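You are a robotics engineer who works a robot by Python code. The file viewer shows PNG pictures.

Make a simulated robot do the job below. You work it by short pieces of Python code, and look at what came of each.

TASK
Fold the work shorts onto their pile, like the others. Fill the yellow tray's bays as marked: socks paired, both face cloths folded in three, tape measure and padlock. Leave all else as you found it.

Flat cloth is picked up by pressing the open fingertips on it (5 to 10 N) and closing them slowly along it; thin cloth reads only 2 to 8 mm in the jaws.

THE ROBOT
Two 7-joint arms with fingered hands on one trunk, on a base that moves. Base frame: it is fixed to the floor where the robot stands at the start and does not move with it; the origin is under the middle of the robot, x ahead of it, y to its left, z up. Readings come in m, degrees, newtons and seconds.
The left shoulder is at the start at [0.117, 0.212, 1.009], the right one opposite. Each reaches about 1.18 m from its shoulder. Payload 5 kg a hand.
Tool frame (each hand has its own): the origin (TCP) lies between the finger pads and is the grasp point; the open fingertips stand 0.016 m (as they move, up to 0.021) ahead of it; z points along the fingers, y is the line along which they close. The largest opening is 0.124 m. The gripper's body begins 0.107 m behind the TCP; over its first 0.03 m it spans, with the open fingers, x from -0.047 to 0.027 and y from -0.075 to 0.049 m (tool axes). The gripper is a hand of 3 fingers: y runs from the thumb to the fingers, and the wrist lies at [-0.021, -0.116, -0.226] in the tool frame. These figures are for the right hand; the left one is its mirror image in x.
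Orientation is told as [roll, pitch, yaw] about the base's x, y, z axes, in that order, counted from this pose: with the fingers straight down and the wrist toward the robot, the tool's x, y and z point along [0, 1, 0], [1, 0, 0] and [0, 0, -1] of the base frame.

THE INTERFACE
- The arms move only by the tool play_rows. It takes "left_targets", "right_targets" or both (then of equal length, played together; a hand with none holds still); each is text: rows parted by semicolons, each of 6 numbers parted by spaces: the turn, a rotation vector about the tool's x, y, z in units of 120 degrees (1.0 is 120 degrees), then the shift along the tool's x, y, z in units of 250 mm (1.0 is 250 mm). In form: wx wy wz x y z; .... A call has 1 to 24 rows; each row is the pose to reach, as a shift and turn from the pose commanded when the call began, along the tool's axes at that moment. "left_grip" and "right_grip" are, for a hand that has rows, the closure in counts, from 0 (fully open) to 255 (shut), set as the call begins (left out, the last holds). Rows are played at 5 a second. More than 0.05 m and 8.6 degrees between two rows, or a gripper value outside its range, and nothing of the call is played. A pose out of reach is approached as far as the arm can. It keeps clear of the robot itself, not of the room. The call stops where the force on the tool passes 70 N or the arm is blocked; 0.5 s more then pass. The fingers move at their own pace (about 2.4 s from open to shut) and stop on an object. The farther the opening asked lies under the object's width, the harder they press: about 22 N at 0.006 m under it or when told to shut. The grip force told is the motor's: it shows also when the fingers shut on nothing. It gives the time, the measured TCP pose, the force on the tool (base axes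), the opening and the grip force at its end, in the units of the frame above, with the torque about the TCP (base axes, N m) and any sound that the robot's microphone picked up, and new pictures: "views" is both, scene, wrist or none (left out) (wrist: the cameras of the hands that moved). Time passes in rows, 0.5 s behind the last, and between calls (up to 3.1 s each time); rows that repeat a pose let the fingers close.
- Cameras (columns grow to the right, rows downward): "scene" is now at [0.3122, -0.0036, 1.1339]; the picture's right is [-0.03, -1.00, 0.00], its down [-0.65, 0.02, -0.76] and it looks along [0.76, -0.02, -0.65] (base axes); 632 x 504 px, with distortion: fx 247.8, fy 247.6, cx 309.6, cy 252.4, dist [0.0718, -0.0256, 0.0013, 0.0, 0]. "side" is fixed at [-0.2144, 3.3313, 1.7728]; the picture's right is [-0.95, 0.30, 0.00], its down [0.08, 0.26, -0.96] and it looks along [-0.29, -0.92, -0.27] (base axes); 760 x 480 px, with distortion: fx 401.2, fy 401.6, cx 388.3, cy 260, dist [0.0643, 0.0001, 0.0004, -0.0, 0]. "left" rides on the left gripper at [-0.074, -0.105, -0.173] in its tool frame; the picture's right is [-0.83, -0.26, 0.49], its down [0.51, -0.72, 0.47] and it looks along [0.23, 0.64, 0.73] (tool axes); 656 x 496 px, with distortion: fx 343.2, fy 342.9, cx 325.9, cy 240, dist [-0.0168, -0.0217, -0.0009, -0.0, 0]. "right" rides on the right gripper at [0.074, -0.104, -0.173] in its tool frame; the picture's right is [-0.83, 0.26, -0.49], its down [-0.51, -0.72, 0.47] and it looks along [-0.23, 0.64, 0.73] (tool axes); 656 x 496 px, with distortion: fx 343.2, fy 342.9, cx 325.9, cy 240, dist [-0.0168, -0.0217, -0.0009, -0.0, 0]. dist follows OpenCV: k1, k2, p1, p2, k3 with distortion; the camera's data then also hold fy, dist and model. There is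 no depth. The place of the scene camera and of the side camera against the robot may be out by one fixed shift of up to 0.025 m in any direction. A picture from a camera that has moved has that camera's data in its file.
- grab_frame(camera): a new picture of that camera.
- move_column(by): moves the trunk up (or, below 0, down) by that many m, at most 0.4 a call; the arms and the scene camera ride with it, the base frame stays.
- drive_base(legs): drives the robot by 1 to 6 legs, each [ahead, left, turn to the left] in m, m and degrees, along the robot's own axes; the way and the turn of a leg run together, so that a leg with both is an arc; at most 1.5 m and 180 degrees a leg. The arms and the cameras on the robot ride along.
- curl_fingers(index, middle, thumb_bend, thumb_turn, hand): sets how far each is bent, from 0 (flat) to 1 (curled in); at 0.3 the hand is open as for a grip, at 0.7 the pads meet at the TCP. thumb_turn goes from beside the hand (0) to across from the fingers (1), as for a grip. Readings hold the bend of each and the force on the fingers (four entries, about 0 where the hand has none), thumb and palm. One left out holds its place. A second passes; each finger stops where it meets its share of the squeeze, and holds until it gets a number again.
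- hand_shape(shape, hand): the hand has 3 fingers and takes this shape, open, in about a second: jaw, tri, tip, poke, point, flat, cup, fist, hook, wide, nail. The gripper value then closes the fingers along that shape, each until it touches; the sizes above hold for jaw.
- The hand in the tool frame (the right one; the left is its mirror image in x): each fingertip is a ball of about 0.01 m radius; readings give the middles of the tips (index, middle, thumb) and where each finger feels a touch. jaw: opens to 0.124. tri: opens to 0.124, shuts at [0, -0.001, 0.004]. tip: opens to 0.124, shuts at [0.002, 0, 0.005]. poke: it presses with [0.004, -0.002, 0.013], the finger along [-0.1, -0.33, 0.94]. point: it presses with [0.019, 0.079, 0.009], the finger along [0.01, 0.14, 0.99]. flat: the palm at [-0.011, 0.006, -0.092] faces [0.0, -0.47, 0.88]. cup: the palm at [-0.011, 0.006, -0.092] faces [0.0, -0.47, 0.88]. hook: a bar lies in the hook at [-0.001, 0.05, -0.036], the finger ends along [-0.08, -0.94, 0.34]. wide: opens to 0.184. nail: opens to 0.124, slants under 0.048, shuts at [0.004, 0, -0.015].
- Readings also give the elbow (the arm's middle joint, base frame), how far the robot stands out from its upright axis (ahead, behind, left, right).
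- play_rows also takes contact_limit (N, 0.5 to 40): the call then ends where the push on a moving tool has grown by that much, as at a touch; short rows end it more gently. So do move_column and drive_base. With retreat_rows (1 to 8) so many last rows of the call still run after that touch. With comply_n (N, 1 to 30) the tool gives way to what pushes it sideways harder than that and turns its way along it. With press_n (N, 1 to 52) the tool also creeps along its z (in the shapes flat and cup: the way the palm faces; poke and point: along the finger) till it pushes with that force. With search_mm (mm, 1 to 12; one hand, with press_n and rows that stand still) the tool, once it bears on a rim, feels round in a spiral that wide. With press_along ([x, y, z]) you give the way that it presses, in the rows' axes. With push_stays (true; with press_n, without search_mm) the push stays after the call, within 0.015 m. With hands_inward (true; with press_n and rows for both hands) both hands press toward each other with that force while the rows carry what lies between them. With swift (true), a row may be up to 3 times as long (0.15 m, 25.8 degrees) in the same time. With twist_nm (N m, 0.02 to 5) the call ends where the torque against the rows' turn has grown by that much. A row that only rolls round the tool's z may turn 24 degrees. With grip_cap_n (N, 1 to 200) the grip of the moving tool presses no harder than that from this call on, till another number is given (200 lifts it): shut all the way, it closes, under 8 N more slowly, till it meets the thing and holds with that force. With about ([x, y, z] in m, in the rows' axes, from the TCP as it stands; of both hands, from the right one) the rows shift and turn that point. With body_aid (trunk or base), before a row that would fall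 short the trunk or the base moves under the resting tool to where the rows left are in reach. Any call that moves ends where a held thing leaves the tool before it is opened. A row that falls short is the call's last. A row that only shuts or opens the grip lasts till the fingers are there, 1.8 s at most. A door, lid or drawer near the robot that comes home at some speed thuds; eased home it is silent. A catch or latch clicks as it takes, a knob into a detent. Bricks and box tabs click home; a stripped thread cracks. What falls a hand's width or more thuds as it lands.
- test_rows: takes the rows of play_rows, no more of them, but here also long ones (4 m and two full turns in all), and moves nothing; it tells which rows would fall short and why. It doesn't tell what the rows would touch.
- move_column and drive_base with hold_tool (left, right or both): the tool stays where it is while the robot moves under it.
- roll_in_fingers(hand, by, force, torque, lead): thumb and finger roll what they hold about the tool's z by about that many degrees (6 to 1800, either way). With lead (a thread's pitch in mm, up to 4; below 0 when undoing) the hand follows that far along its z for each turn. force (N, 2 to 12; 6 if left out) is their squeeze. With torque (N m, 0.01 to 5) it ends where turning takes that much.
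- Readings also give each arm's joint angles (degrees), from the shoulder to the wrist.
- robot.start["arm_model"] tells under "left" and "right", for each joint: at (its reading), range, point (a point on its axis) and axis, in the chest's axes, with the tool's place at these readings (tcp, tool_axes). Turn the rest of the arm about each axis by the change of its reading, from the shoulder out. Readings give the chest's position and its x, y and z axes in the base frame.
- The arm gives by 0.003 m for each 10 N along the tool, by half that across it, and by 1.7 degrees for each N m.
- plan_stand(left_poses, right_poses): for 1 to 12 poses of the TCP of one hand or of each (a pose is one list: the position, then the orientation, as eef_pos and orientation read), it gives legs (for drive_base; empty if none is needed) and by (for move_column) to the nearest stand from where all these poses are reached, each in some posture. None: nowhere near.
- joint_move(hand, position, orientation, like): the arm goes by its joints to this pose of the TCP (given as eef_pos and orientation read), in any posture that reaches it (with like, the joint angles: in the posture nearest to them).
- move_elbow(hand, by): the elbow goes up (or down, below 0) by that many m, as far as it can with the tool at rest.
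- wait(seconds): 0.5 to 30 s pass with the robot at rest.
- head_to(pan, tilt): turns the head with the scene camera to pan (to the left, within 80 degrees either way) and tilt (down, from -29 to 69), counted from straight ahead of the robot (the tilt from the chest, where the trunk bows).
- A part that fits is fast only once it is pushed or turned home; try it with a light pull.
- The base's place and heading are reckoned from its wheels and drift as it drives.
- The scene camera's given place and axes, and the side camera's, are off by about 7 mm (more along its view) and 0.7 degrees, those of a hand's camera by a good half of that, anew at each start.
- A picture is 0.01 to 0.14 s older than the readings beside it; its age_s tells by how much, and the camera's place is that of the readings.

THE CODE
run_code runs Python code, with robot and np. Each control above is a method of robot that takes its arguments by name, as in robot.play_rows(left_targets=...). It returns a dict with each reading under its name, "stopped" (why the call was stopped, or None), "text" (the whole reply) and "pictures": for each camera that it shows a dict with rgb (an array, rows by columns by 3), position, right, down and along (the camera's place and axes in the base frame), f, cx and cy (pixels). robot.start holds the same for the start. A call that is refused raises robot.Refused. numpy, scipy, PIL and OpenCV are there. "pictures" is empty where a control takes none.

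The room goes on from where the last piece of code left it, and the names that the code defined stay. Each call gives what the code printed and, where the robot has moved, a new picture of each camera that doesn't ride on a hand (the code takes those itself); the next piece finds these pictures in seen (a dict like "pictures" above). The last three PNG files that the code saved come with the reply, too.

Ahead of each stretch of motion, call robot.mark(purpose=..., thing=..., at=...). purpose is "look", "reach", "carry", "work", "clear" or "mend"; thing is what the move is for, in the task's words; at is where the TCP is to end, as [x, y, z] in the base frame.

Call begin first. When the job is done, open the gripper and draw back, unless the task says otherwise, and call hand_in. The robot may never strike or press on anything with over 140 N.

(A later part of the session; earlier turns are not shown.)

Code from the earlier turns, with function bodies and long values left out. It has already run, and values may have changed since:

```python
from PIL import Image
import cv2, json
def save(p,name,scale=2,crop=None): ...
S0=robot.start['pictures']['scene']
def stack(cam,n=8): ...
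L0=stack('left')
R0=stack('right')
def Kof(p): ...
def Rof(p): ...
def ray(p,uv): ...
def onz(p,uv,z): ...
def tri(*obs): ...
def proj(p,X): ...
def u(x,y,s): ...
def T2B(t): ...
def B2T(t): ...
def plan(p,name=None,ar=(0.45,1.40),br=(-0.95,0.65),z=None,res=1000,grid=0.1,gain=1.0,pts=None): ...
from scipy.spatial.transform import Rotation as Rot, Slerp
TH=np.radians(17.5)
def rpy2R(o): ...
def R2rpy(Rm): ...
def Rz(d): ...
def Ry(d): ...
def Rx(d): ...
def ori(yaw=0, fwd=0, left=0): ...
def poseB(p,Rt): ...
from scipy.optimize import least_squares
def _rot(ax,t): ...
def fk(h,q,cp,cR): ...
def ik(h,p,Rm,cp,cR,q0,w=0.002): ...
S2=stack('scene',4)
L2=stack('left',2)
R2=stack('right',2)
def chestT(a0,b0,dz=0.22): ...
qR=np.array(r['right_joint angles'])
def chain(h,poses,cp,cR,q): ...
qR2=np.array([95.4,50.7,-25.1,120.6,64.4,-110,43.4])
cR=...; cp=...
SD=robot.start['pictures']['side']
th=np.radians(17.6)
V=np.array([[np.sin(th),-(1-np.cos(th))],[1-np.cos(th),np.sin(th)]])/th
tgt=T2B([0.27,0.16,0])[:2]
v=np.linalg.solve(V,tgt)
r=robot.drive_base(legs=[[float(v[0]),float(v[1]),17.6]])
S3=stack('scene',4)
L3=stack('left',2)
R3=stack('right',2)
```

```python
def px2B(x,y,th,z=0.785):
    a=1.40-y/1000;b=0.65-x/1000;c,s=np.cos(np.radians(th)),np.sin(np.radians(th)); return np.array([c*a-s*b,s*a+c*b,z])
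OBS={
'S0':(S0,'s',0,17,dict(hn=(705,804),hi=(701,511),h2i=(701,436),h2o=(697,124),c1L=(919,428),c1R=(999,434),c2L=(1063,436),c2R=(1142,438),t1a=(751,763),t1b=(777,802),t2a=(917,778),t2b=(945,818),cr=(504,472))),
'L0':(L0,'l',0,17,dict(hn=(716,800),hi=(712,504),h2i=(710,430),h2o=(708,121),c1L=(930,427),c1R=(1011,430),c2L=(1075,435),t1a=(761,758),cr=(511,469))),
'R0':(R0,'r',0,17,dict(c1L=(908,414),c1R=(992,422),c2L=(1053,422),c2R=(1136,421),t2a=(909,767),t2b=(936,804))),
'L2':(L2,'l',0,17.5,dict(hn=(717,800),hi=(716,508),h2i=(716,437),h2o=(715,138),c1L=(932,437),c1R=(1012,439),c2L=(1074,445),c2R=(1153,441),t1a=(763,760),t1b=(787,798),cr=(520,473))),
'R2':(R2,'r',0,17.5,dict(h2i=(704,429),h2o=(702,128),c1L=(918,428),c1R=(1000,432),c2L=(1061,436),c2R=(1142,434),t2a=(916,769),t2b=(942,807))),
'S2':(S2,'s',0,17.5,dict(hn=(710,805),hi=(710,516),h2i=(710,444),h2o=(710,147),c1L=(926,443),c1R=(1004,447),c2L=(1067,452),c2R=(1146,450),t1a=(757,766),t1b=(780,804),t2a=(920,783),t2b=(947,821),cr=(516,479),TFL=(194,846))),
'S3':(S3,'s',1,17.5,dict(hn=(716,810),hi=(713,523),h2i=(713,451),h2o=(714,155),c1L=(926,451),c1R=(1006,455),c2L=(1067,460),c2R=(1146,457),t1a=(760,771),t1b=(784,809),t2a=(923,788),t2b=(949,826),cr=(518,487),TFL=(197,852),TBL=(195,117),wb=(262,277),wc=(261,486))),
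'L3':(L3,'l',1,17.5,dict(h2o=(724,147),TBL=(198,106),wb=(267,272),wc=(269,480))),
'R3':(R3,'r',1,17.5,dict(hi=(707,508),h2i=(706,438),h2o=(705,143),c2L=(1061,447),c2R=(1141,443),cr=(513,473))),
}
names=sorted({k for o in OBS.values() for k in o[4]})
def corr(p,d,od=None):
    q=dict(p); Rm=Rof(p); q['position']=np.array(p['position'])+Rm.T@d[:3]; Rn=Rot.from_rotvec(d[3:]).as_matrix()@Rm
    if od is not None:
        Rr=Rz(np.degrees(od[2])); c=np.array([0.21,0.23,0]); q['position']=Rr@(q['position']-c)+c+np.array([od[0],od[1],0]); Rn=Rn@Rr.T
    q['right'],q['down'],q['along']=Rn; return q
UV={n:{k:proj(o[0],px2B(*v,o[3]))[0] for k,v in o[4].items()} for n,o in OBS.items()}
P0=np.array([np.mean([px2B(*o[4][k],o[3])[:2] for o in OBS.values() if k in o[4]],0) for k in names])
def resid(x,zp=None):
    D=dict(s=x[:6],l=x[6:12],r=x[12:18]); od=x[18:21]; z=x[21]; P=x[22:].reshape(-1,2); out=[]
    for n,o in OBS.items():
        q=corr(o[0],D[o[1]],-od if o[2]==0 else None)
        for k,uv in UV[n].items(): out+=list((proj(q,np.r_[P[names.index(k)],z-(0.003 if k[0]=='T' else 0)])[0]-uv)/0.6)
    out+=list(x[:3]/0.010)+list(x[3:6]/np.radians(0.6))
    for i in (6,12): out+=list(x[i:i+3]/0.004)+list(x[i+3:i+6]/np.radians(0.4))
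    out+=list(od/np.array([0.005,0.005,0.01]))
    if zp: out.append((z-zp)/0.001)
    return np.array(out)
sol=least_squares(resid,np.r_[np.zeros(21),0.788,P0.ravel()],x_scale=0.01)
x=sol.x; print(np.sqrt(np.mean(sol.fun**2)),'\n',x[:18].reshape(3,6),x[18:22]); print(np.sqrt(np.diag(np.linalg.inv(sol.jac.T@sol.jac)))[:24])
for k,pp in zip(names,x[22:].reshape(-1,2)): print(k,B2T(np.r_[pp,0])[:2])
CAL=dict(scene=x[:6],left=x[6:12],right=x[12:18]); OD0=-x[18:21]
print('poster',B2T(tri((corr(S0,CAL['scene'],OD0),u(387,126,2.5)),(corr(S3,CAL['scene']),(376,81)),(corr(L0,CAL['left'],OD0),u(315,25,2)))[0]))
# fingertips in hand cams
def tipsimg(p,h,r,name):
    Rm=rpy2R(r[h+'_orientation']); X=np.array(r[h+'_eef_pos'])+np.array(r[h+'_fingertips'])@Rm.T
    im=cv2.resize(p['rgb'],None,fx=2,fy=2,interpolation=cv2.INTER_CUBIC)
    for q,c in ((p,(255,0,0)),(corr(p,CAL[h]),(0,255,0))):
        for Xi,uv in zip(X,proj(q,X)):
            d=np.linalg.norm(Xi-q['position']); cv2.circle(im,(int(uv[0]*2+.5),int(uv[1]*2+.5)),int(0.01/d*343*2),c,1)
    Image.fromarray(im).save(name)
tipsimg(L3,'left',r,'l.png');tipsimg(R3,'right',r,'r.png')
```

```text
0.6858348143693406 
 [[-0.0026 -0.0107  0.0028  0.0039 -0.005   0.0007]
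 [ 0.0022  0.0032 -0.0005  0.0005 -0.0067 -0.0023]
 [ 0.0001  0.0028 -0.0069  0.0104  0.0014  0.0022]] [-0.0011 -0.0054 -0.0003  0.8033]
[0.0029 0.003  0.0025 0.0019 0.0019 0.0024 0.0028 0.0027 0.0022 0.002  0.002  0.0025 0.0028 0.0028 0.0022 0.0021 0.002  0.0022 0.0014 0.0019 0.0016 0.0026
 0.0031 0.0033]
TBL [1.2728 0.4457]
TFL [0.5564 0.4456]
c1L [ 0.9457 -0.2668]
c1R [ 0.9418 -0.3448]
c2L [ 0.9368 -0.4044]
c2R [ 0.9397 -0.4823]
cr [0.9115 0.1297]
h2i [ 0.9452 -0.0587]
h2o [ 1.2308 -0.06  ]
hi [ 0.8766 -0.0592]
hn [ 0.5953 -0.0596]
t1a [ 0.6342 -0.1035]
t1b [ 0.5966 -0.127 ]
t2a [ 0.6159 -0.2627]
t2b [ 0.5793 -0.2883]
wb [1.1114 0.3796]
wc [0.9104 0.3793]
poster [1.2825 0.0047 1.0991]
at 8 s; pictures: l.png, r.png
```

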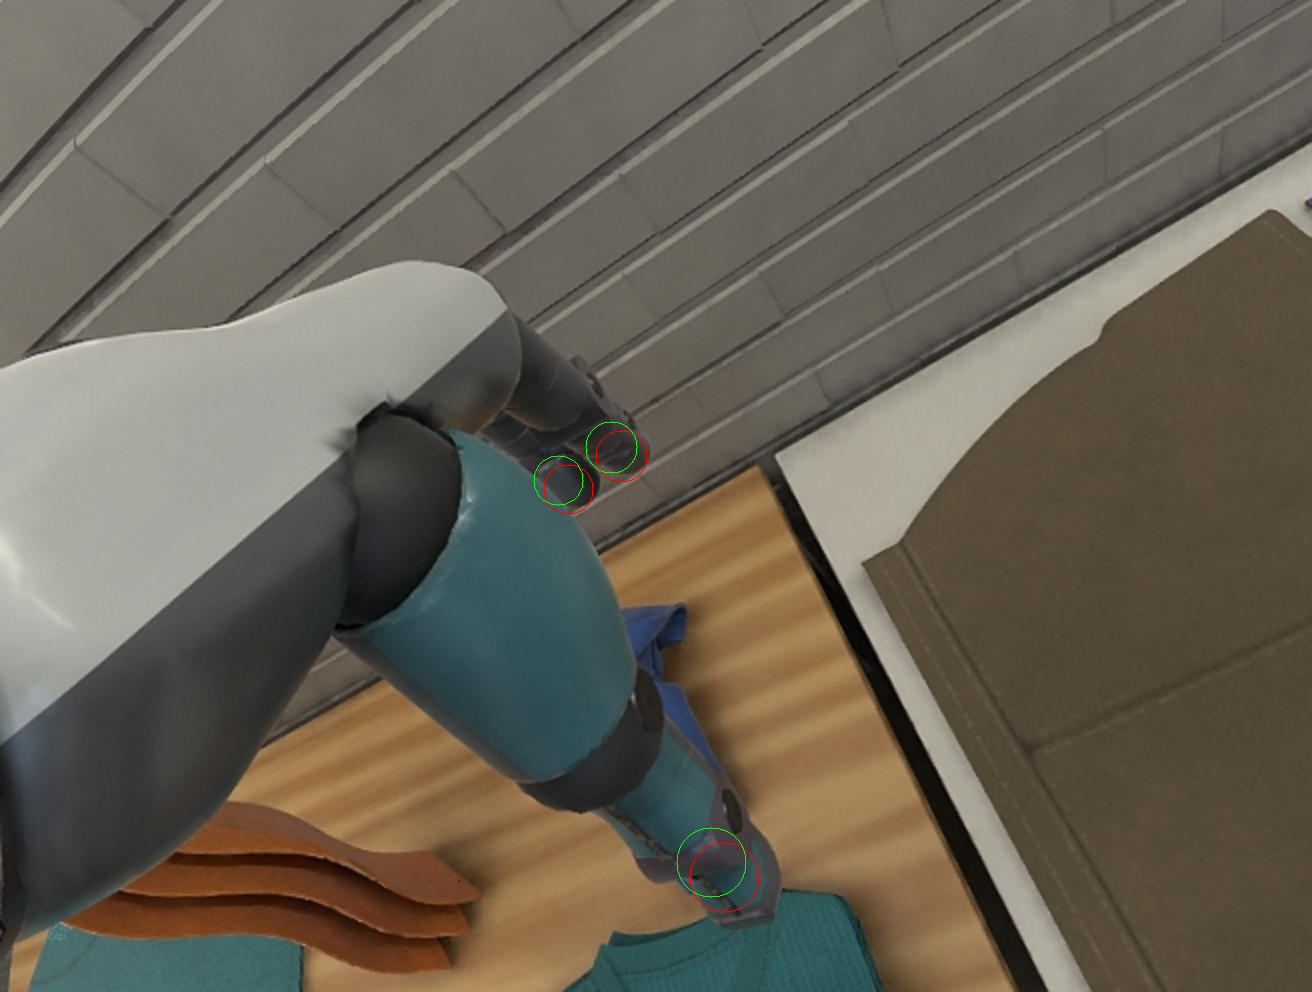

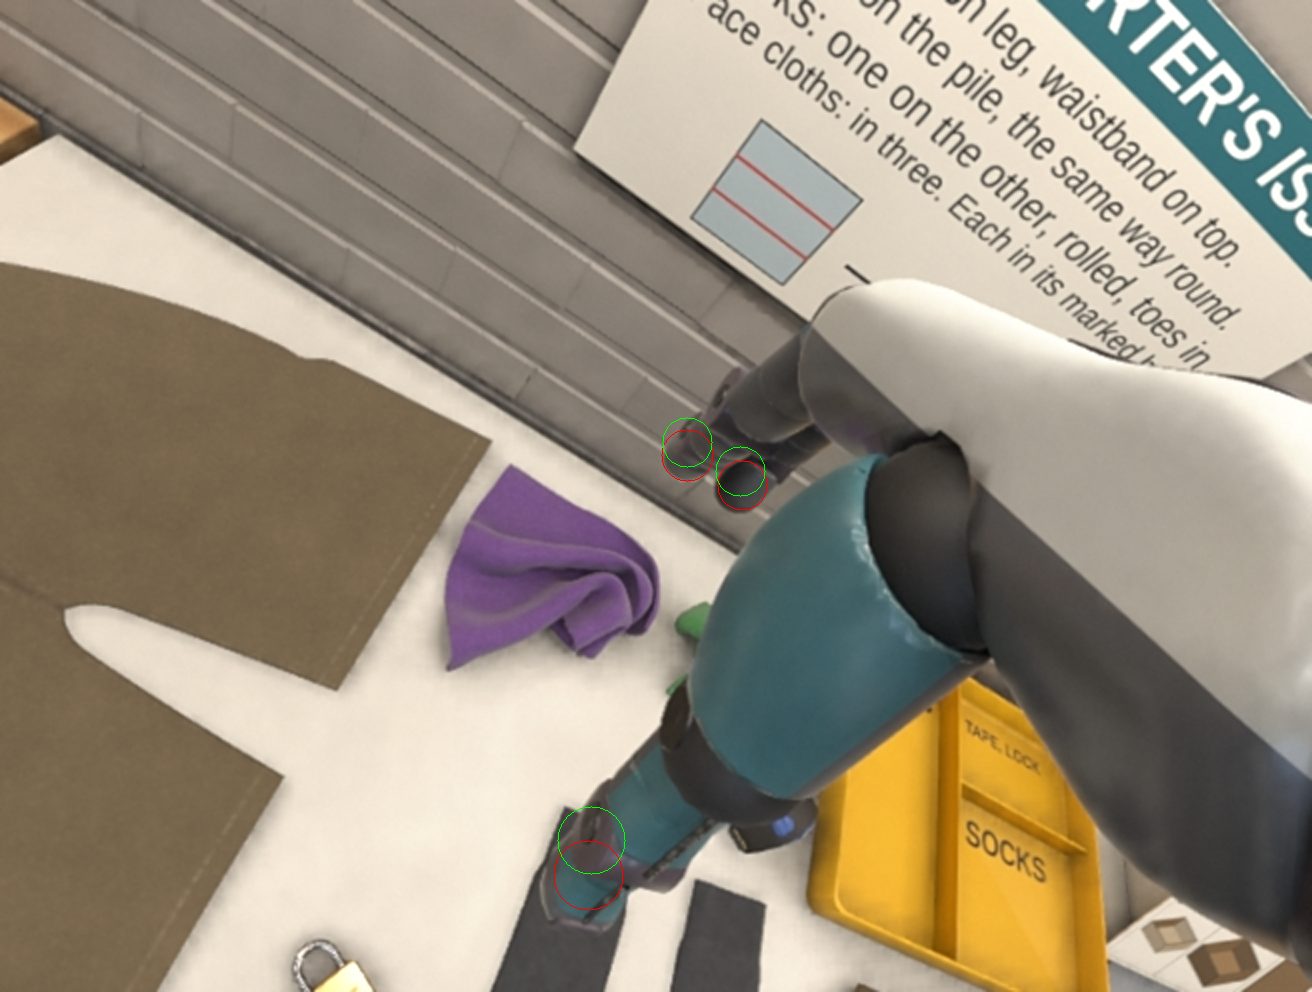

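```python
TIPS={'l':(L3,[u(623,448,2),u(572,482,2)],'left'),'r':(R3,[u(689,456,2),u(742,486,2)],'right')}
r3=r
hn_=[n for n in OBS if OBS[n][1]!='s']
def resid2(x,zp=None):
    D=dict(s=x[:6],l=x[6:12],r=x[12:18]); od=x[18:21]; z=x[21]; E=x[22:22+6*len(hn_)].reshape(-1,6); P=x[22+6*len(hn_):].reshape(-1,2); out=[]
    for n,o in OBS.items():
        q=corr(o[0],D[o[1]]+(E[hn_.index(n)] if n in hn_ else 0),-od if o[2]==0 else None)
        for k,uv in UV[n].items(): out+=list((proj(q,np.r_[P[names.index(k)],z-(0.003 if k[0]=='T' else 0)])[0]-uv)/0.6)
    for k,(p,uvs,h) in TIPS.items():
        X=np.array(r3[h+'_eef_pos'])+np.array(r3[h+'_fingertips'])[:2]@rpy2R(r3[h+'_orientation']).T
        out+=list(((proj(corr(p,D[k]),X)-np.array(uvs))/1.5).ravel())
    out+=list(x[:3]/0.010)+list(x[3:6]/np.radians(0.6))
    for i in (6,12): out+=list(x[i:i+3]/0.004)+list(x[i+3:i+6]/np.radians(0.4))
    out+=list((E/np.array([.0025]*3+[.003]*3)).ravel())
    out+=list(od/np.array([0.005,0.005,0.01]))
    if zp: out.append((z-zp)/0.0015)
    return np.array(out)
def bundle(zp=None):
    global CAL,OD0,PTS
    sol=least_squares(resid2,np.r_[np.zeros(21),0.8,np.zeros(6*len(hn_)),P0.ravel()],x_scale=0.01,args=(zp,))
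    x=sol.x; print(np.sqrt(np.mean(sol.fun**2)),'\n',x[:18].reshape(3,6),x[18:22])
    PTS={k:B2T(np.r_[pp,0])[:2] for k,pp in zip(names,x[22+6*len(hn_):].reshape(-1,2))}; print(PTS)
    CAL=dict(scene=x[:6],left=x[6:12],right=x[12:18]); OD0=-x[18:21]
bundle()
print('poster',B2T(tri((corr(S0,CAL['scene'],OD0),u(387,126,2.5)),(corr(S3,CAL['scene']),(376,81)),(corr(L0,CAL['left'],OD0),u(315,25,2)),(corr(R3,CAL['right']),u(574,150,2)))[0]))
ZT=0.80
ST=dict(r)
HS=('left','right')
def upd(r):
    for k,v in r.items():
        if k not in('pictures',): ST[k]=v
    return r
def RTB(): return Rz(np.degrees(TH))
def cur(h): return B2T(ST[h+'_eef_pos']), RTB().T@rpy2R(ST[h+'_orientation'])
def tipsT(h):
    p,Rm=cur(h); return p+np.array(ST[h+'_fingertips'])@Rm.T
def G(w): return int(np.clip(round(255*(1-w/0.124)),0,255))
def rel(h,poses):
    p0,R0_=cur(h)
    return '; '.join(' '.join(f'{v:.5f}' for v in np.r_[np.degrees(Rot.from_matrix(R0_.T@Rm).as_rotvec())/120,R0_.T@(np.array(p)-p0)/0.25]) for p,Rm in poses)
from scipy.interpolate import PchipInterpolator
def path(W,step=0.04,astep=7.5,ease=True,n=None):
    # W: {hand:[(p,R),...]} with equal counts; smooth joint timing
    hs=list(W); K={h:[cur(h)]+[(np.array(p,float),Rm) for p,Rm in W[h]] for h in hs}; m=len(K[hs[0]])
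    cost=[max(1e-3,max(max(np.linalg.norm(K[h][i+1][0]-K[h][i][0])/step,np.degrees(Rot.from_matrix(K[h][i][1].T@K[h][i+1][1]).magnitude())/astep) for h in hs)) for i in range(m-1)]
    t=np.r_[0,np.cumsum(cost)]; N=n or max(1,int(np.ceil(t[-1]+(1 if ease else 0))))
    while True:
        w=np.ones(N)
        if ease and N>2: w[0]=w[-1]=0.5
        s=np.clip(np.cumsum(w)/w.sum()*t[-1],0,t[-1]); out={}; ok=True
        for h in hs:
            Pp=PchipInterpolator(t,np.array([k[0] for k in K[h]]))(s); Rr=Slerp(t,Rot.from_matrix([k[1] for k in K[h]]))(s).as_matrix()
            out[h]=list(zip(Pp,Rr)); al=[K[h][0]]+out[h]
            for a,b in zip(al,al[1:]):
                if np.linalg.norm(a[0]-b[0])>0.0495 or np.degrees(Rot.from_matrix(a[1].T@b[1]).magnitude())>8.5: ok=False
        if ok: return out
        N+=1
def brief(r=None,hs=HS):
    if r is not None and r.get('stopped'): print('STOPPED:',r['stopped'])
    for h in hs:
        p,Rm=cur(h); print(h[0].upper(),p.round(4),'z',Rm[:,2].round(2),'y',Rm[:,1].round(2),'w',ST[h+'_width'],'gf',ST[h+'_finger_force'],'F',B2T(ST[h+'_contact_force']).round(1),'ff',ST[h+'_finger forces'],'q',np.round(ST[h+'_joint angles']).astype(int),'elb',B2T(ST[h+'_elbow']).round(2))
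    if r is not None:
        for l in r['text'].split('\n'):
            if l.split(':')[0] not in robot.start and not l.startswith('stopped'): print('  >',l)
def play(P,grips={},quiet=False,**kw):
    N=len(next(iter(P.values()))); nch=int(np.ceil(N/24)); idx=np.array_split(np.arange(N),nch)
    for j,ii in enumerate(idx):
        a={h+'_targets':rel(h,[P[h][i] for i in ii]) for h in P}
        if j==0: a.update({h+'_grip':g for h,g in grips.items()})
        r=upd(robot.play_rows(**a,**kw))
        if r['stopped']: break
    if not quiet or r['stopped']: brief(r,list(P))
    return r
def go(left=None,right=None,lg=None,rg=None,step=0.04,astep=7.5,n=None,hold=0,**kw):
    W={h:w for h,w in (('left',left),('right',right)) if w is not None}
    P=path(W,step,astep,n=n)
    for h in P: P[h]+=[P[h][-1]]*hold
    return play(P,{h:g for h,g in (('left',lg),('right',rg)) if g is not None},**kw)
def still(hs,n=1,lg=None,rg=None,**kw):
    return play({h:[cur(h)]*n for h in hs},{h:g for h,g in (('left',lg),('right',rg)) if g is not None},**kw)
def test(left=None,right=None):
    a={h+'_targets':rel(h,w) for h,w in (('left',left),('right',right)) if w is not None}
    t=robot.test_rows(**a)['text']; print(t); return t
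def mark(pu,th,at): robot.mark(purpose=pu,thing=th,at=[round(float(v),3) for v in T2B(at)])
def cam(c,n=3): return corr(stack(c,n),CAL[c])
for yaw in (0,30,60):
    print('yaw',yaw)
    test(right=[([1.2,-0.03,0.9],ori(yaw)),([1.2,-0.03,0.81],ori(yaw)),([0.91,-0.03,1.03],ori(yaw,20)),([0.75,-0.03,0.93],ori(yaw,30)),([0.62,-0.03,0.82],ori(yaw,40))])
    test(left=[([1.1,0.38,0.9],ori(-yaw)),([1.1,0.38,0.81],ori(-yaw)),([0.91,0.38,0.96],ori(-yaw,20)),([0.8,0.38,0.9],ori(-yaw,30)),([0.72,0.38,0.82],ori(-yaw,40))])
```

```text
0.5195689215103931 
 [[-0.0038 -0.0145  0.0018  0.0056 -0.0017  0.0024]
 [-0.0024  0.0018 -0.0006  0.0043 -0.0068 -0.0011]
 [ 0.0007 -0.0015 -0.0061  0.0071  0.006   0.0048]] [-0.0012 -0.0056 -0.0027  0.8071]
{'TBL': array([1.2713, 0.4511]), 'TFL': array([0.5566, 0.4484]), 'c1L': array([ 0.947 , -0.2613]), 'c1R': array([ 0.9435, -0.3391]), 'c2L': array([ 0.9386, -0.3983]), 'c2R': array([ 0.9419, -0.4757]), 'cr': array([0.9109, 0.1341]), 'h2i': array([ 0.9455, -0.0539]), 'h2o': array([ 1.2304, -0.0528]), 'hi': array([ 0.8771, -0.0546]), 'hn': array([ 0.5968, -0.0566]), 't1a': array([ 0.6359, -0.1002]), 't1b': array([ 0.5987, -0.1241]), 't2a': array([ 0.619 , -0.2596]), 't2b': array([ 0.5827, -0.2855]), 'wb': array([1.1112, 0.3849]), 'wc': array([0.9113, 0.384 ])}
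poster [1.2824 0.0104 1.1012]
yaw 0
right hand would fall short: row 4, 5 (row 4: joint 4 at its end (1 is at the shoulder); short by 0.175 m and 10.0 degrees; the last pose is in reach with the trunk moved by 0.05 m; with body_aid the robot looks for a place from which the rows are in reach)
right fingertips at the last pose, as now bent (base frame): [[0.651, 0.181, 0.863], [0.66, 0.158, 0.863], [0.548, 0.14, 0.772]]
left hand would fall short: row 4, 5 (row 4: joint 4 at its end (1 is at the shoulder); short by 0.087 m and 7.0 degrees; the last pose is in reach with the trunk moved by 0.05 m; with body_aid the robot looks for a place from which the rows are in reach)
left fingertips at the last pose, as now bent (base frame): [[0.628, 0.585, 0.864], [0.621, 0.609, 0.864], [0.52, 0.561, 0.774]]
yaw 30
right hand would fall short: row 4, 5 (row 4: joint 4 at its end (1 is at the shoulder); short by 0.145 m and 8.0 degrees; the last pose is in reach with the trunk moved by 0.05 m; with body_aid the robot looks for a place from which the rows are in reach)
right fingertips at the last pose, as now bent (base frame): [[0.63, 0.211, 0.854], [0.647, 0.194, 0.862], [0.566, 0.108, 0.778]]
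left hand would fall short: row 4, 5 (row 4: joint 4 at its end (1 is at the shoulder); short by 0.05 m and 4.0 degrees; the last pose is in reach with the trunk moved by 0.05 m; with body_aid the robot looks for a place from which the rows are in reach)
left fingertips at the last pose, as now bent (base frame): [[0.628, 0.549, 0.855], [0.631, 0.573, 0.863], [0.516, 0.597, 0.78]]
yaw 60
right hand would fall short: row 1, 2, 3, 4, 5 (row 1: joint 7 at its end (1 is at the shoulder); short by 0.178 m and 24.0 degrees; the last pose is in reach with the trunk moved by 0.1 m; with body_aid the robot looks for a place from which the rows are in reach)
right fingertips at the last pose, as now bent (base frame): [[0.602, 0.226, 0.835], [0.622, 0.22, 0.849], [0.593, 0.088, 0.795]]
left hand would fall short: row 5 (row 5: joint 4 at its end (1 is at the shoulder); short by 0.099 m and 9.0 degrees; the last pose is in reach with the trunk moved by 0.05 m; with body_aid the robot looks for a place from which the rows are in reach)
left fingertips at the last pose, as now bent (base frame): [[0.613, 0.521, 0.836], [0.626, 0.538, 0.849], [0.527, 0.628, 0.797]]
at 8 s; pictures: scene, side
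```

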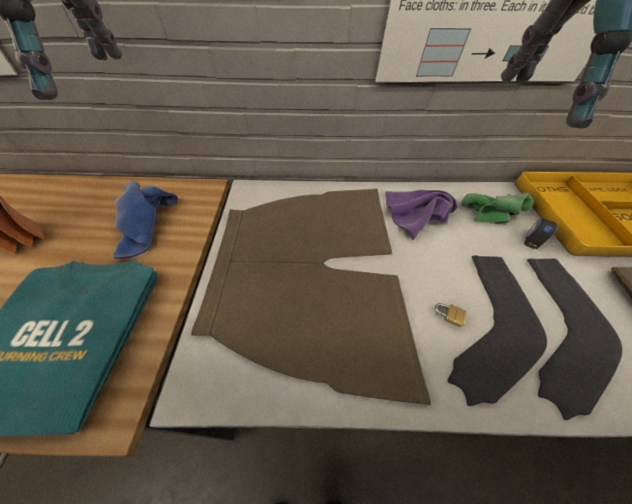

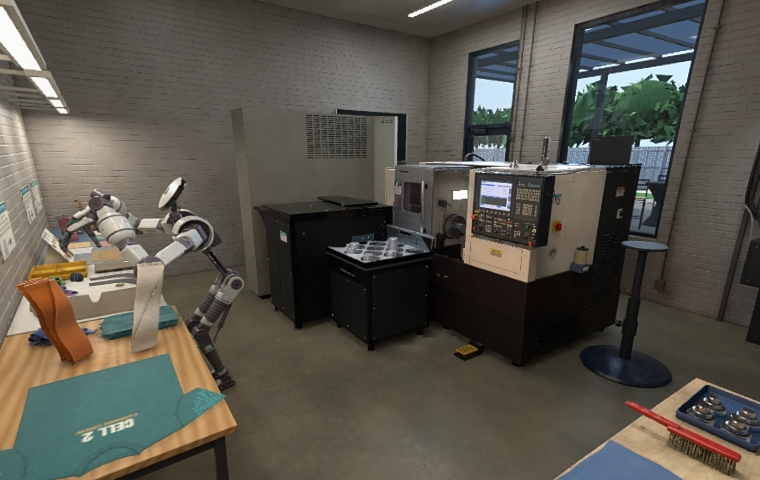

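```python
def chestNow():
    return B2T(ST['chest position']), RTB().T@np.array(ST['chest axes']).T
cp,cR=chestT(0.273,0.158,0.32)
q0=np.array(ST['right_joint angles'])+np.array([-3,0,-3,-2,0,-2,0])
for tg,Rm in (([1.0,-0.06,1.05],ori(50,0)),([1.1,-0.03,0.95],ori(60,0)),([1.0,-0.06,1.05],ori(50,20))):
    q1,e,ea,pts=ik('right',np.array(tg),Rm,cp,cR,np.array([80,45,-35,100,70,-80,-20.])); print(q1.round(),e,ea,pts[3])
    for s in np.linspace(0,1,7):
        p,Rr,pts=fk('right',q0+(q1-q0)*s,cp,cR); print('   ',p.round(2),Rr[:,2].round(2),pts[3].round(2))
for yaw in (45,60,70):
    o=chain('right',[([1.0,-0.1,1.0],ori(yaw)),([1.205,-0.02,0.815],ori(yaw)),([0.91,-0.02,1.03],ori(yaw,20)),([0.75,-0.02,0.95],ori(yaw,35)),([0.61,-0.02,0.82],ori(yaw,45))],cp,cR,q1)
    print(yaw)
    for q,e,ea,pts in o[1:]: print('   ',q.round(),round(e,3),round(ea,1),'elbow',pts[3].round(2),'wrist',pts[5].round(2),pts[6].round(2))
```

```text
[ 70.  47. -35. 104.  73. -78. -11.] 2.9670868906357203e-06 0.0006324398774450517 [ 0.5986 -0.3876  1.109 ]
    [ 0.89 -0.14  1.31] [ 0.01  0.02 -1.  ] [ 0.57 -0.46  1.28]
    [0.86 0.03 1.36] [-0.27  0.74 -0.62] [ 0.58 -0.45  1.26]
    [0.87 0.08 1.51] [-0.35  0.88  0.31] [ 0.59 -0.44  1.23]
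    [ 0.99 -0.    1.58] [0.2  0.37 0.91] [ 0.6  -0.43  1.2 ]
    [ 1.13 -0.1   1.46] [ 0.86 -0.19  0.46] [ 0.6  -0.42  1.17]
    [ 1.15 -0.11  1.22] [ 0.81 -0.25 -0.53] [ 0.6  -0.4   1.14]
    [ 1.   -0.06  1.05] [ 0. -0. -1.] [ 0.6  -0.39  1.11]
[ 73.  34. -40.  80.  73. -74. -34.] 8.079071361666534e-06 0.0013936135861008924 [ 0.6595 -0.3045  1.0824]
    [ 0.89 -0.14  1.31] [ 0.01  0.02 -1.  ] [ 0.57 -0.46  1.28]
    [0.89 0.03 1.36] [-0.28  0.73 -0.62] [ 0.6  -0.44  1.25]
    [0.93 0.08 1.51] [-0.34  0.89  0.31] [ 0.62 -0.42  1.22]
    [ 1.08 -0.02  1.56] [0.2  0.36 0.91] [ 0.64 -0.39  1.19]
    [ 1.24 -0.12  1.41] [ 0.84 -0.25  0.48] [ 0.65 -0.37  1.15]
    [ 1.25 -0.12  1.13] [ 0.79 -0.33 -0.52] [ 0.66 -0.34  1.12]
    [ 1.1  -0.03  0.95] [ 0. -0. -1.] [ 0.66 -0.3   1.08]
[ 59.  51. -30. 115.  60. -61. -13.] 8.225346989210936e-06 0.0023944327571513557 [ 0.5387 -0.4131  1.0846]
    [ 0.89 -0.14  1.31] [ 0.01  0.02 -1.  ] [ 0.57 -0.46  1.28]
    [0.86 0.03 1.34] [-0.27  0.69 -0.67] [ 0.58 -0.46  1.25]
    [0.84 0.09 1.46] [-0.39  0.9   0.18] [ 0.58 -0.45  1.22]
    [0.92 0.04 1.54] [0.06 0.52 0.85] [ 0.58 -0.44  1.18]
    [ 1.06 -0.05  1.46] [ 0.77 -0.01  0.64] [ 0.57 -0.43  1.15]
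    [ 1.11 -0.09  1.25] [ 0.95 -0.19 -0.25] [ 0.56 -0.42  1.12]
    [ 1.   -0.06  1.05] [ 0.34 -0.   -0.94] [ 0.54 -0.41  1.08]
45
    [ 75.  21. -41.  52.  64. -59. -36.] 0.0 0.0 elbow [ 0.7  -0.21  1.07] wrist [ 1.14 -0.12  1.04] [ 1.16 -0.09  1.  ]
    [ 43.  43. -18. 130.  46. -70.  -5.] 0.0 0.0 elbow [ 0.48 -0.37  1.  ] wrist [ 0.77 -0.12  1.22] [ 0.81 -0.09  1.19]
    [ -0.  31.   0. 143.  36. -47. -30.] 0.022 2.2 elbow [ 0.2  -0.3   0.93] wrist [ 0.58 -0.13  1.08] [ 0.63 -0.11  1.06]
    [-31.  30.  -5. 137.  24.  -4. -42.] 0.0 0.0 elbow [ 0.01 -0.29  1.05] wrist [ 0.4  -0.12  0.93] [ 0.45 -0.09  0.92]
60
    [ 79.  18. -40.  41.  73. -65. -58.] 0.0 0.0 elbow [ 0.73 -0.18  1.09] wrist [ 1.17 -0.13  1.04] [ 1.18 -0.1   1.  ]
    [ 46.  44. -18. 126.  58. -72. -22.] 0.0 0.0 elbow [ 0.5  -0.38  1.01] wrist [ 0.8  -0.13  1.23] [ 0.83 -0.1   1.19]
    [  4.  37.  -0. 143.  45. -52. -41.] 0.014 1.5 elbow [ 0.24 -0.34  0.95] wrist [ 0.6  -0.14  1.1 ] [ 0.64 -0.11  1.08]
    [-29.  37.  -5. 139.  33. -11. -57.] 0.0 0.0 elbow [ 0.05 -0.34  1.06] wrist [ 0.42 -0.13  0.95] [ 0.47 -0.1   0.93]
70
    [ 83.  15. -40.  31.  77. -70. -73.] 0.0 0.0 elbow [ 0.75 -0.16  1.12] wrist [ 1.19 -0.14  1.04] [ 1.2 -0.1  1. ]
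    [ 48.  43. -19. 123.  65. -76. -33.] 0.0 0.0 elbow [ 0.51 -0.37  1.01] wrist [ 0.81 -0.14  1.24] [ 0.84 -0.1   1.2 ]
    [  7.  40.  -2. 143.  50. -57. -47.] 0.008 1.0 elbow [ 0.26 -0.36  0.96] wrist [ 0.61 -0.14  1.12] [ 0.65 -0.11  1.09]
    [-28.  40.  -5. 140.  38. -17. -66.] 0.0 0.0 elbow [ 0.07 -0.36  1.06] wrist [ 0.44 -0.14  0.97] [ 0.48 -0.1   0.94]
at 8 s; pictures: none, as the robot has not moved
```

```python
mark('reach','work shorts',[0.95,-0.06,1.1])
r=upd(robot.move_column(by=0.10,hold_tool='both')); brief(r); print(chestNow())
cp,cR=chestNow()
tg=np.array([0.95,-0.06,1.10]);Rm=ori(50,10)
q1,e,ea,pts=ik('right',tg,Rm,cp,cR,np.array([70,50,-40,110,70,-75,-15.])); print(q1.round(),e)
pb=poseB(tg,Rm)
try:
    r=upd(robot.joint_move(hand='right',position=pb[:3],orientation=pb[3:],like=list(q1))); brief(r)
except robot.Refused as ex: print('refused',ex)
```

```text
L [0.9109 0.4622 1.2367] z [ 0.    0.01 -1.  ] y [1.   0.02 0.  ] w 0.1238 gf 0.1 F [0.3 0.1 0. ] ff [0.0, 0.0, 0.1, 0.1, 0.0, 0.0] q [  73   55  -30  121   58 -102   43] elb [0.56 0.75 1.2 ]
R [ 0.9049 -0.1338  1.212 ] z [-0.    0.01 -1.  ] y [ 1.    0.02 -0.  ] w 0.1238 gf 0.1 F [0.1 0.1 0.1] ff [0.0, 0.0, 0.1, 0.1, 0.0, 0.0] q [  80   65  -45  124 -116   90 -131] elb [ 0.54 -0.48  1.26]
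(array([0.2938, 0.156 , 1.3409]), array([[ 0.9595, -0.0185,  0.281 ],
       [ 0.0177,  0.9998,  0.0052],
       [-0.281 ,  0.    ,  0.9597]]))
[ 61.  56. -36. 116.  71. -68.  -6.] 4.174909657846059e-06
L [0.9103 0.4623 1.2374] z [ 0.    0.01 -1.  ] y [1.   0.02 0.  ] w 0.1238 gf 0.0 F [0.  0.  0.1] ff [0.0, 0.0, 0.0, 0.0, 0.1, 0.0] q [  73   55  -30  121   58 -102   43] elb [0.56 0.75 1.2 ]
R [ 0.9505 -0.06    1.1001] z [ 0.17  0.   -0.98] y [0.63 0.76 0.11] w 0.1238 gf 0.0 F [0.4 0.1 0. ] ff [0.1, 0.0, 0.0, 0.0, 0.1, 0.0] q [ 61  56 -36 116  70 -68  -6] elb [ 0.54 -0.44  1.16]
at 18 s; pictures: scene, side
```

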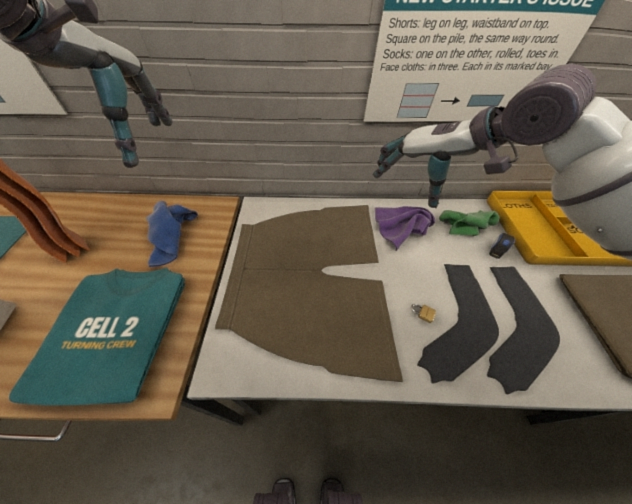

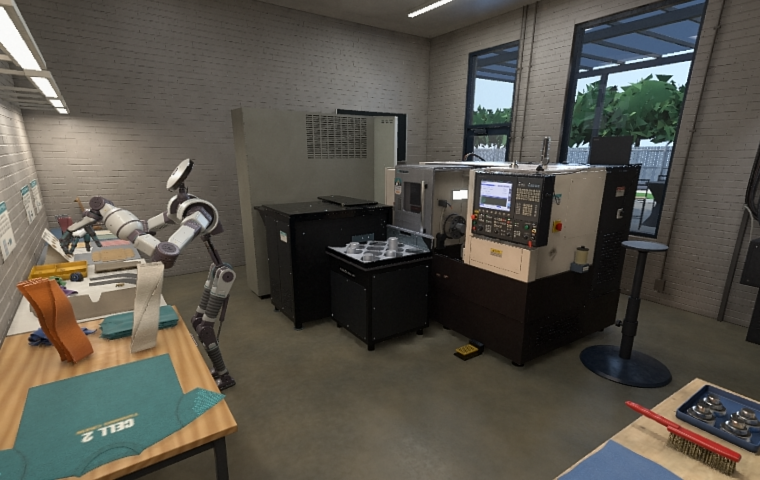

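```python
for yaw in (45,60):
    print('yaw',yaw)
    test(right=[([1.2,-0.02,0.9],ori(yaw)),([1.205,-0.02,0.81],ori(yaw)),([0.91,-0.02,1.03],ori(yaw,20)),([0.75,-0.02,0.93],ori(yaw,30)),([0.62,-0.02,0.82],ori(yaw,40))])
    test(left=[([1.1,0.38,0.9],ori(-yaw)),([1.1,0.38,0.81],ori(-yaw)),([0.91,0.38,0.96],ori(-yaw,20)),([0.8,0.38,0.9],ori(-yaw,30)),([0.72,0.38,0.82],ori(-yaw,40))])
S4=cam('scene');R4=cam('right')
plan(S4,'p1.png',z=0.807,ar=(0.5,1.35),br=(-0.35,0.55),res=1400,grid=0.05);plan(R4,'p2.png',z=0.807,ar=(0.5,1.35),br=(-0.35,0.55),res=1400,grid=0.05)
```

```text
yaw 45
every row is in reach
right fingertips at the last pose, as now bent (base frame): [[0.614, 0.231, 0.845], [0.633, 0.219, 0.856], [0.576, 0.106, 0.786]]
every row is in reach
left fingertips at the last pose, as now bent (base frame): [[0.625, 0.536, 0.846], [0.633, 0.557, 0.856], [0.522, 0.616, 0.786]]
yaw 60
every row is in reach
right fingertips at the last pose, as now bent (base frame): [[0.6, 0.236, 0.835], [0.62, 0.23, 0.848], [0.591, 0.099, 0.796]]
every row is in reach
left fingertips at the last pose, as now bent (base frame): [[0.616, 0.523, 0.835], [0.628, 0.54, 0.848], [0.529, 0.63, 0.795]]
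at 18 s; pictures: scene, side, p1.png, p2.png
```

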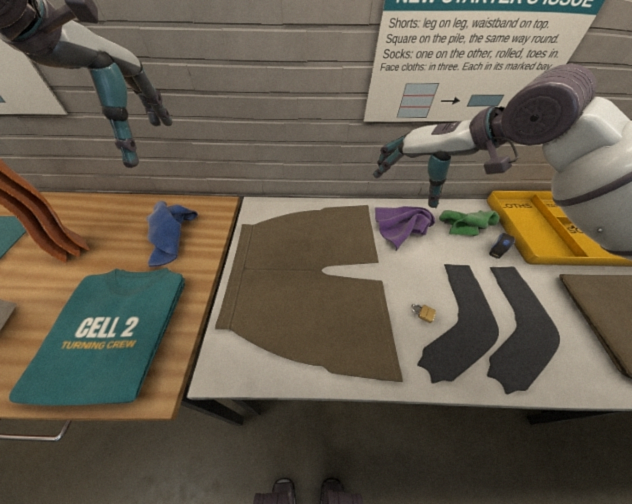

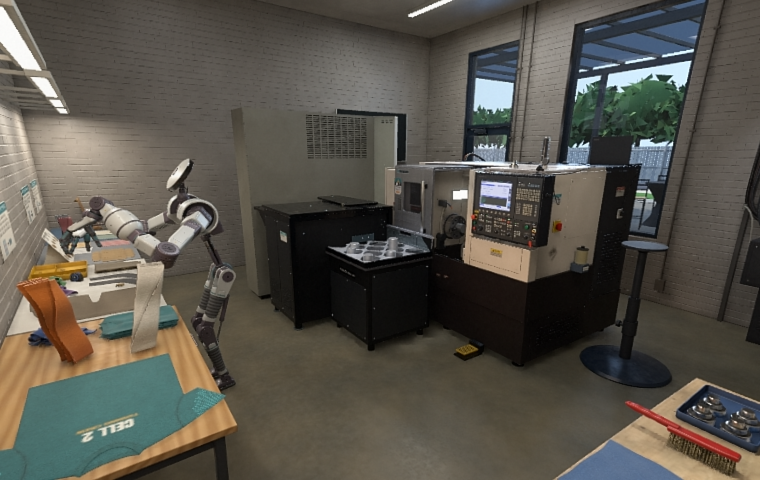

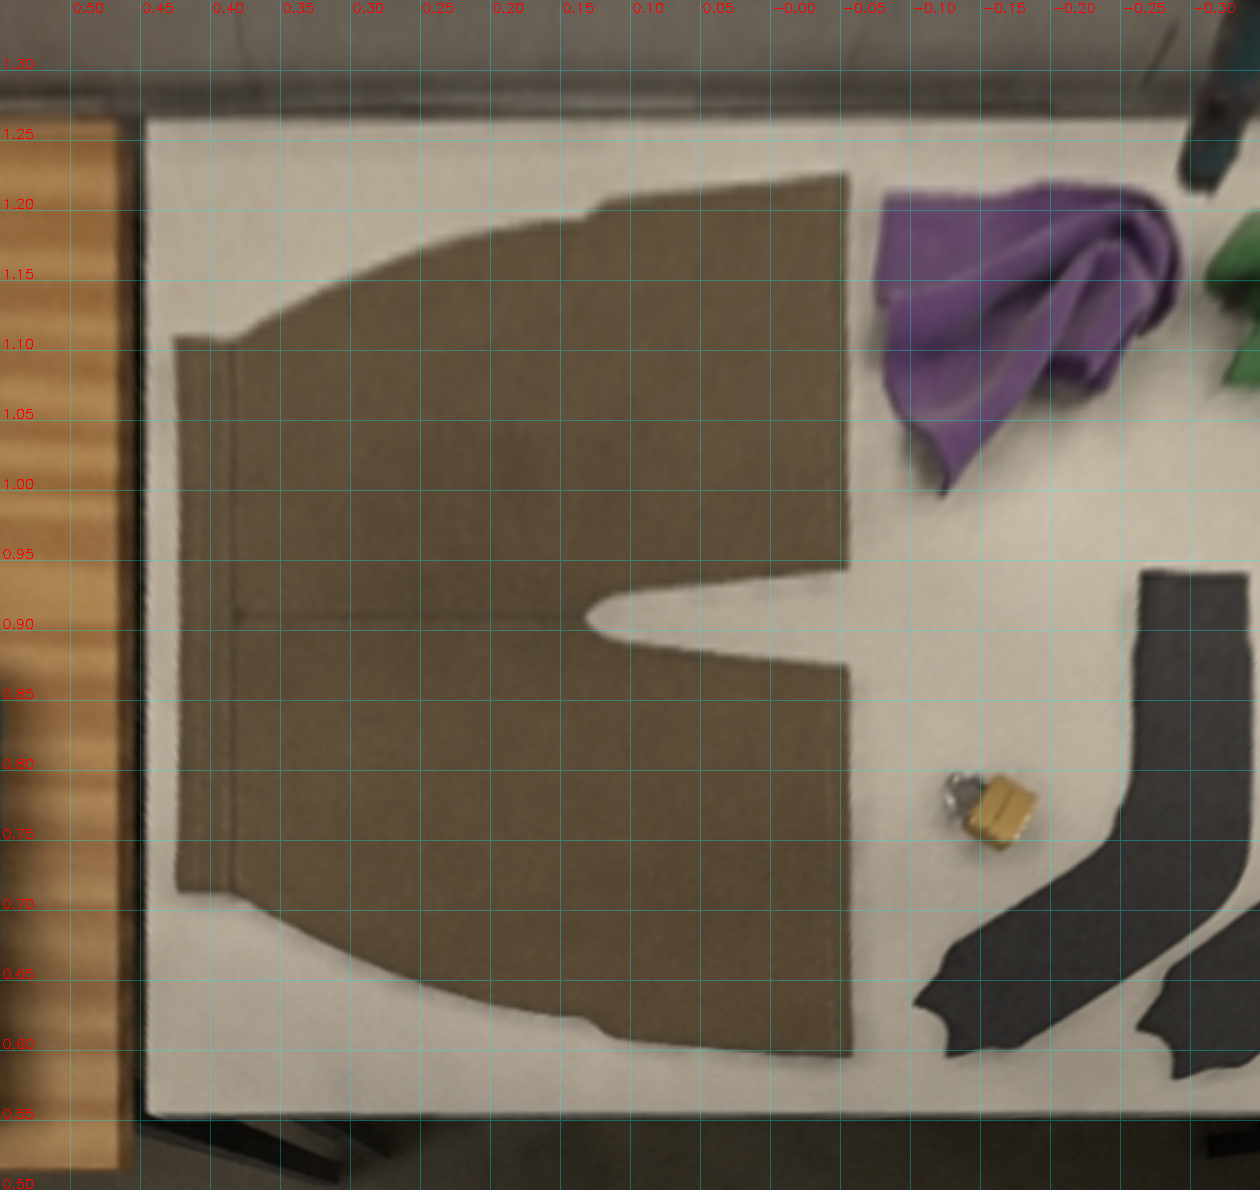

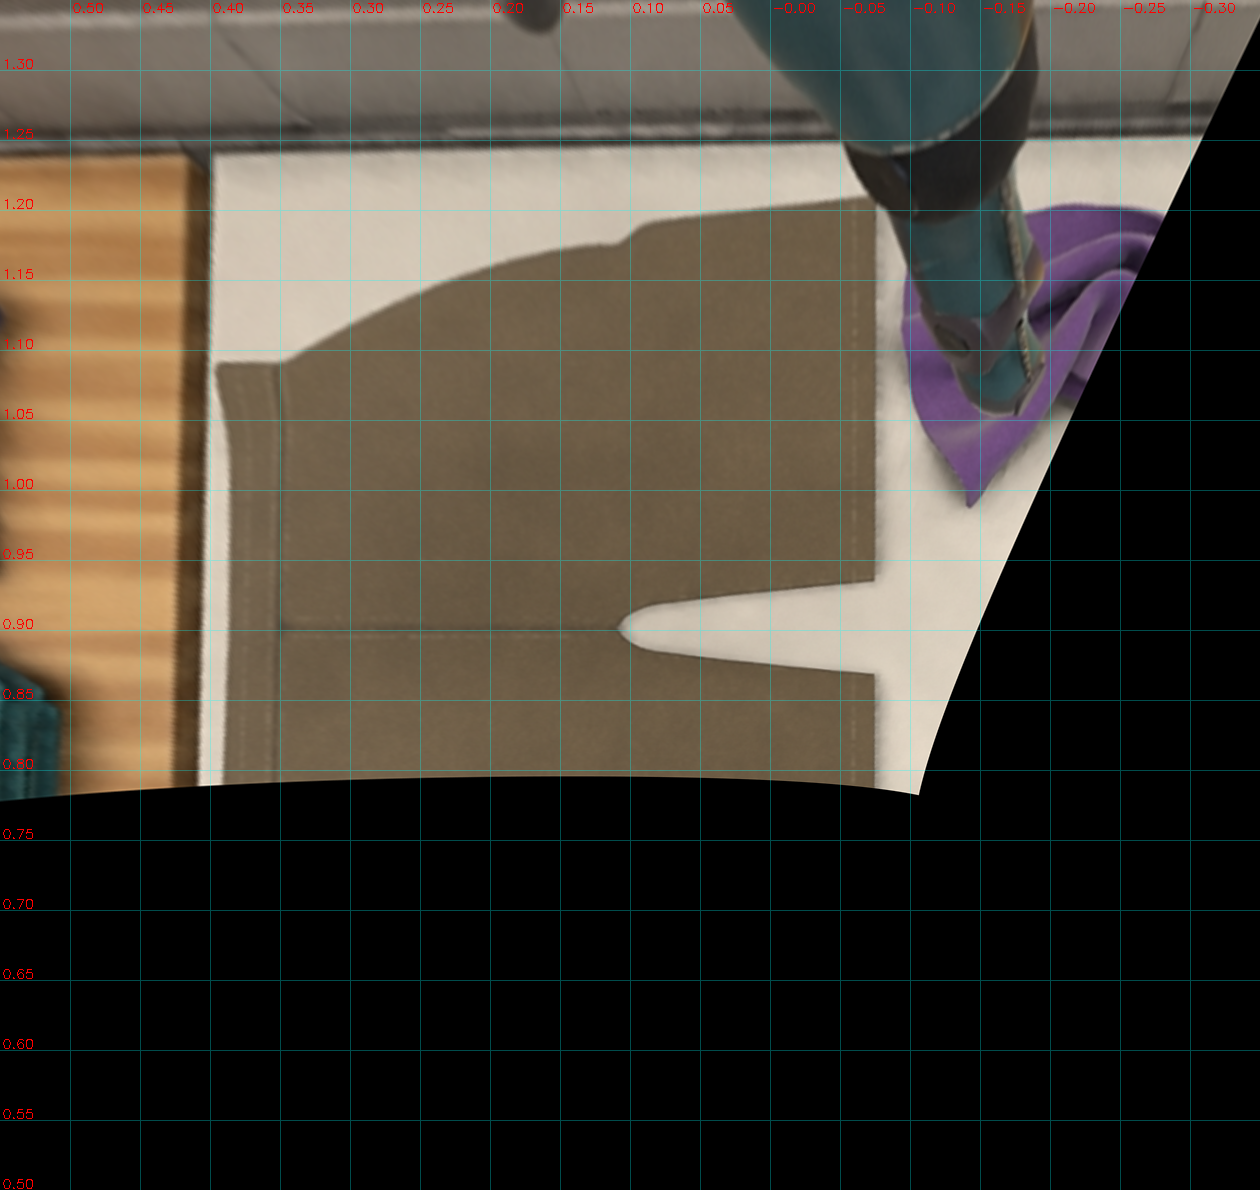

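```python
def uncorr(q,d):
    p=dict(q); Rm=Rot.from_rotvec(d[3:]).as_matrix().T@Rof(q); p['position']=np.array(q['position'])-Rm.T@d[:3]; p['right'],p['down'],p['along']=Rm; return p
def addobs(n,q,c,stand,pts,z,ar,br,res):
    global hn_
    OBS[n]=(uncorr(q,CAL[c]),c[0],stand,None,pts)
    UV[n]={k:proj(q,T2B([ar[1]-v[1]/res,br[1]-v[0]/res,z]))[0] for k,v in pts.items()}
    hn_=[n for n in OBS if OBS[n][1]!='s']
addobs('R4',R4,'right',1,dict(h2o=(876,196),h2i=(875,580),hi=(874,674),cr=(617,630),wb=(281,363),wc=(281,628),TBL=(214,155)),0.807,(0.5,1.35),(-0.35,0.55),1400)
addobs('S4',S4,'scene',1,dict(h2o=(850,173),h2i=(850,569),hi=(850,666),hn=(853,1057),cr=(584,618),wb=(235,341),wc=(236,616),TBL=(147,119),TFL=(146,1113),c1L=(1139,571),c1R=(1247,573),t1a=(913,1002),t1b=(946,1057),t2a=(1135,1027),t2b=(1172,1080)),0.807,(0.5,1.35),(-0.35,0.55),1400)
bundle()
bundle(0.79)
```

```text
0.7719286915286457 
 [[-0.0003 -0.0091  0.0033  0.0011 -0.001   0.0074]
 [-0.002   0.0016  0.0017  0.0053 -0.0057  0.0043]
 [-0.0004  0.0005 -0.003  -0.0017 -0.0017  0.0081]] [-0.0015 -0.0023  0.0003  0.7983]
{'TBL': array([1.2774, 0.4497]), 'TFL': array([0.5546, 0.4448]), 'c1L': array([ 0.9528, -0.2707]), 'c1R': array([ 0.9499, -0.3496]), 'c2L': array([ 0.9454, -0.4097]), 'c2R': array([ 0.9494, -0.4884]), 'cr': array([0.9141, 0.1297]), 'h2i': array([ 0.9507, -0.0606]), 'h2o': array([ 1.2393, -0.0589]), 'hi': array([ 0.8813, -0.0611]), 'hn': array([ 0.5973, -0.0637]), 't1a': array([ 0.637 , -0.1078]), 't1b': array([ 0.5991, -0.132 ]), 't2a': array([ 0.6202, -0.2691]), 't2b': array([ 0.5834, -0.2952]), 'wb': array([1.1142, 0.3845]), 'wc': array([0.9136, 0.3817])}
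0.7886421210623095 
 [[-0.0006 -0.0054  0.0056 -0.0003 -0.0014  0.0085]
 [-0.0021  0.0016  0.0041  0.0062 -0.0056  0.0048]
 [-0.0002  0.0005 -0.0007 -0.0007 -0.0014  0.0095]] [-0.0006 -0.001   0.0013  0.7922]
{'TBL': array([1.2805, 0.4514]), 'TFL': array([0.5538, 0.4454]), 'c1L': array([ 0.9549, -0.2731]), 'c1R': array([ 0.952 , -0.3524]), 'c2L': array([ 0.9475, -0.413 ]), 'c2R': array([ 0.9516, -0.4923]), 'cr': array([0.9157, 0.1298]), 'h2i': array([ 0.9527, -0.0616]), 'h2o': array([ 1.243, -0.06 ]), 'hi': array([ 0.8829, -0.0621]), 'hn': array([ 0.597 , -0.0648]), 't1a': array([ 0.637 , -0.1092]), 't1b': array([ 0.599 , -0.1334]), 't2a': array([ 0.6203, -0.2711]), 't2b': array([ 0.5833, -0.2974]), 'wb': array([1.1165, 0.3857]), 'wc': array([0.9149, 0.3827])}
at 18 s; pictures: none, as the robot has not moved
```

```python
bundle(0.797); ZT=0.797
mark('reach','work shorts',[1.195,-0.018,0.85])
r=go(left=[([1.07,0.38,0.97],ori(-50)),([1.093,0.372,0.855],ori(-60))],right=[([1.15,-0.025,0.95],ori(58,2)),([1.19,-0.018,0.855],ori(60))],lg=G(0.056),rg=G(0.056))
print(ST['left_fingertips'],ST['right_fingertips'],chestNow()[0])
L5=cam('left');R5=cam('right')
save(R5,'r.png',1.6)
a=plan(L5,None,ar=(0.95,1.33),br=(0.2,0.55),res=2000,grid=0.05,pts=tipsT('left'));b=plan(R5,None,ar=(0.95,1.33),br=(-0.15,0.2),res=2000,grid=0.05,pts=tipsT('right'))
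Image.fromarray(np.hstack([a,b])).save('p1.png')
```

```text
0.7710390748617286 
 [[-0.0003 -0.0085  0.0037  0.0009 -0.0011  0.0076]
 [-0.002   0.0016  0.0021  0.0054 -0.0057  0.0044]
 [-0.0004  0.0005 -0.0026 -0.0015 -0.0016  0.0083]] [-0.0014 -0.0021  0.0005  0.7973]
{'TBL': array([1.2779, 0.45  ]), 'TFL': array([0.5545, 0.4449]), 'c1L': array([ 0.9532, -0.2711]), 'c1R': array([ 0.9502, -0.35  ]), 'c2L': array([ 0.9457, -0.4102]), 'c2R': array([ 0.9497, -0.489 ]), 'cr': array([0.9143, 0.1297]), 'h2i': array([ 0.951 , -0.0608]), 'h2o': array([ 1.2399, -0.0591]), 'hi': array([ 0.8816, -0.0612]), 'hn': array([ 0.5972, -0.0639]), 't1a': array([ 0.637, -0.108]), 't1b': array([ 0.5991, -0.1322]), 't2a': array([ 0.6203, -0.2694]), 't2b': array([ 0.5834, -0.2955]), 'wb': array([1.1145, 0.3847]), 'wc': array([0.9138, 0.3819])}
L [1.0936 0.3717 0.855 ] z [-0. -0. -1.] y [ 0.5  -0.87  0.  ] w 0.0554 gf 0.1 F [ 0.5 -0.2  0.4] ff [0.0, 0.0, 0.0, 0.0, 0.0, 0.0] q [ 63  32 -43  69  75 -66 -45] elb [0.63 0.61 1.07]
R [ 1.1884 -0.0179  0.8551] z [-0. -0. -1.] y [ 0.5   0.87 -0.  ] w 0.0554 gf 0.1 F [0.1 0.4 0. ] ff [0.1, 0.0, 0.1, 0.0, 0.0, 0.1] q [ 73  22 -44  46  76 -65 -54] elb [ 0.71 -0.2   1.11]
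  > left joints allow a turn about the tool's z of: [70.0, -150.0]
  > right joints allow a turn about the tool's z of: [160.0, -20.0]
[[-0.008, 0.0372, 0.0051], [0.0142, 0.0374, 0.0044], [-0.0004, -0.0376, 0.004]] [[0.0082, 0.0371, 0.0045], [-0.0141, 0.0376, 0.0052], [0.0004, -0.0383, 0.0038]] [0.2926 0.1558 1.3415]
at 21 s; pictures: scene, side, r.png, p1.png
```

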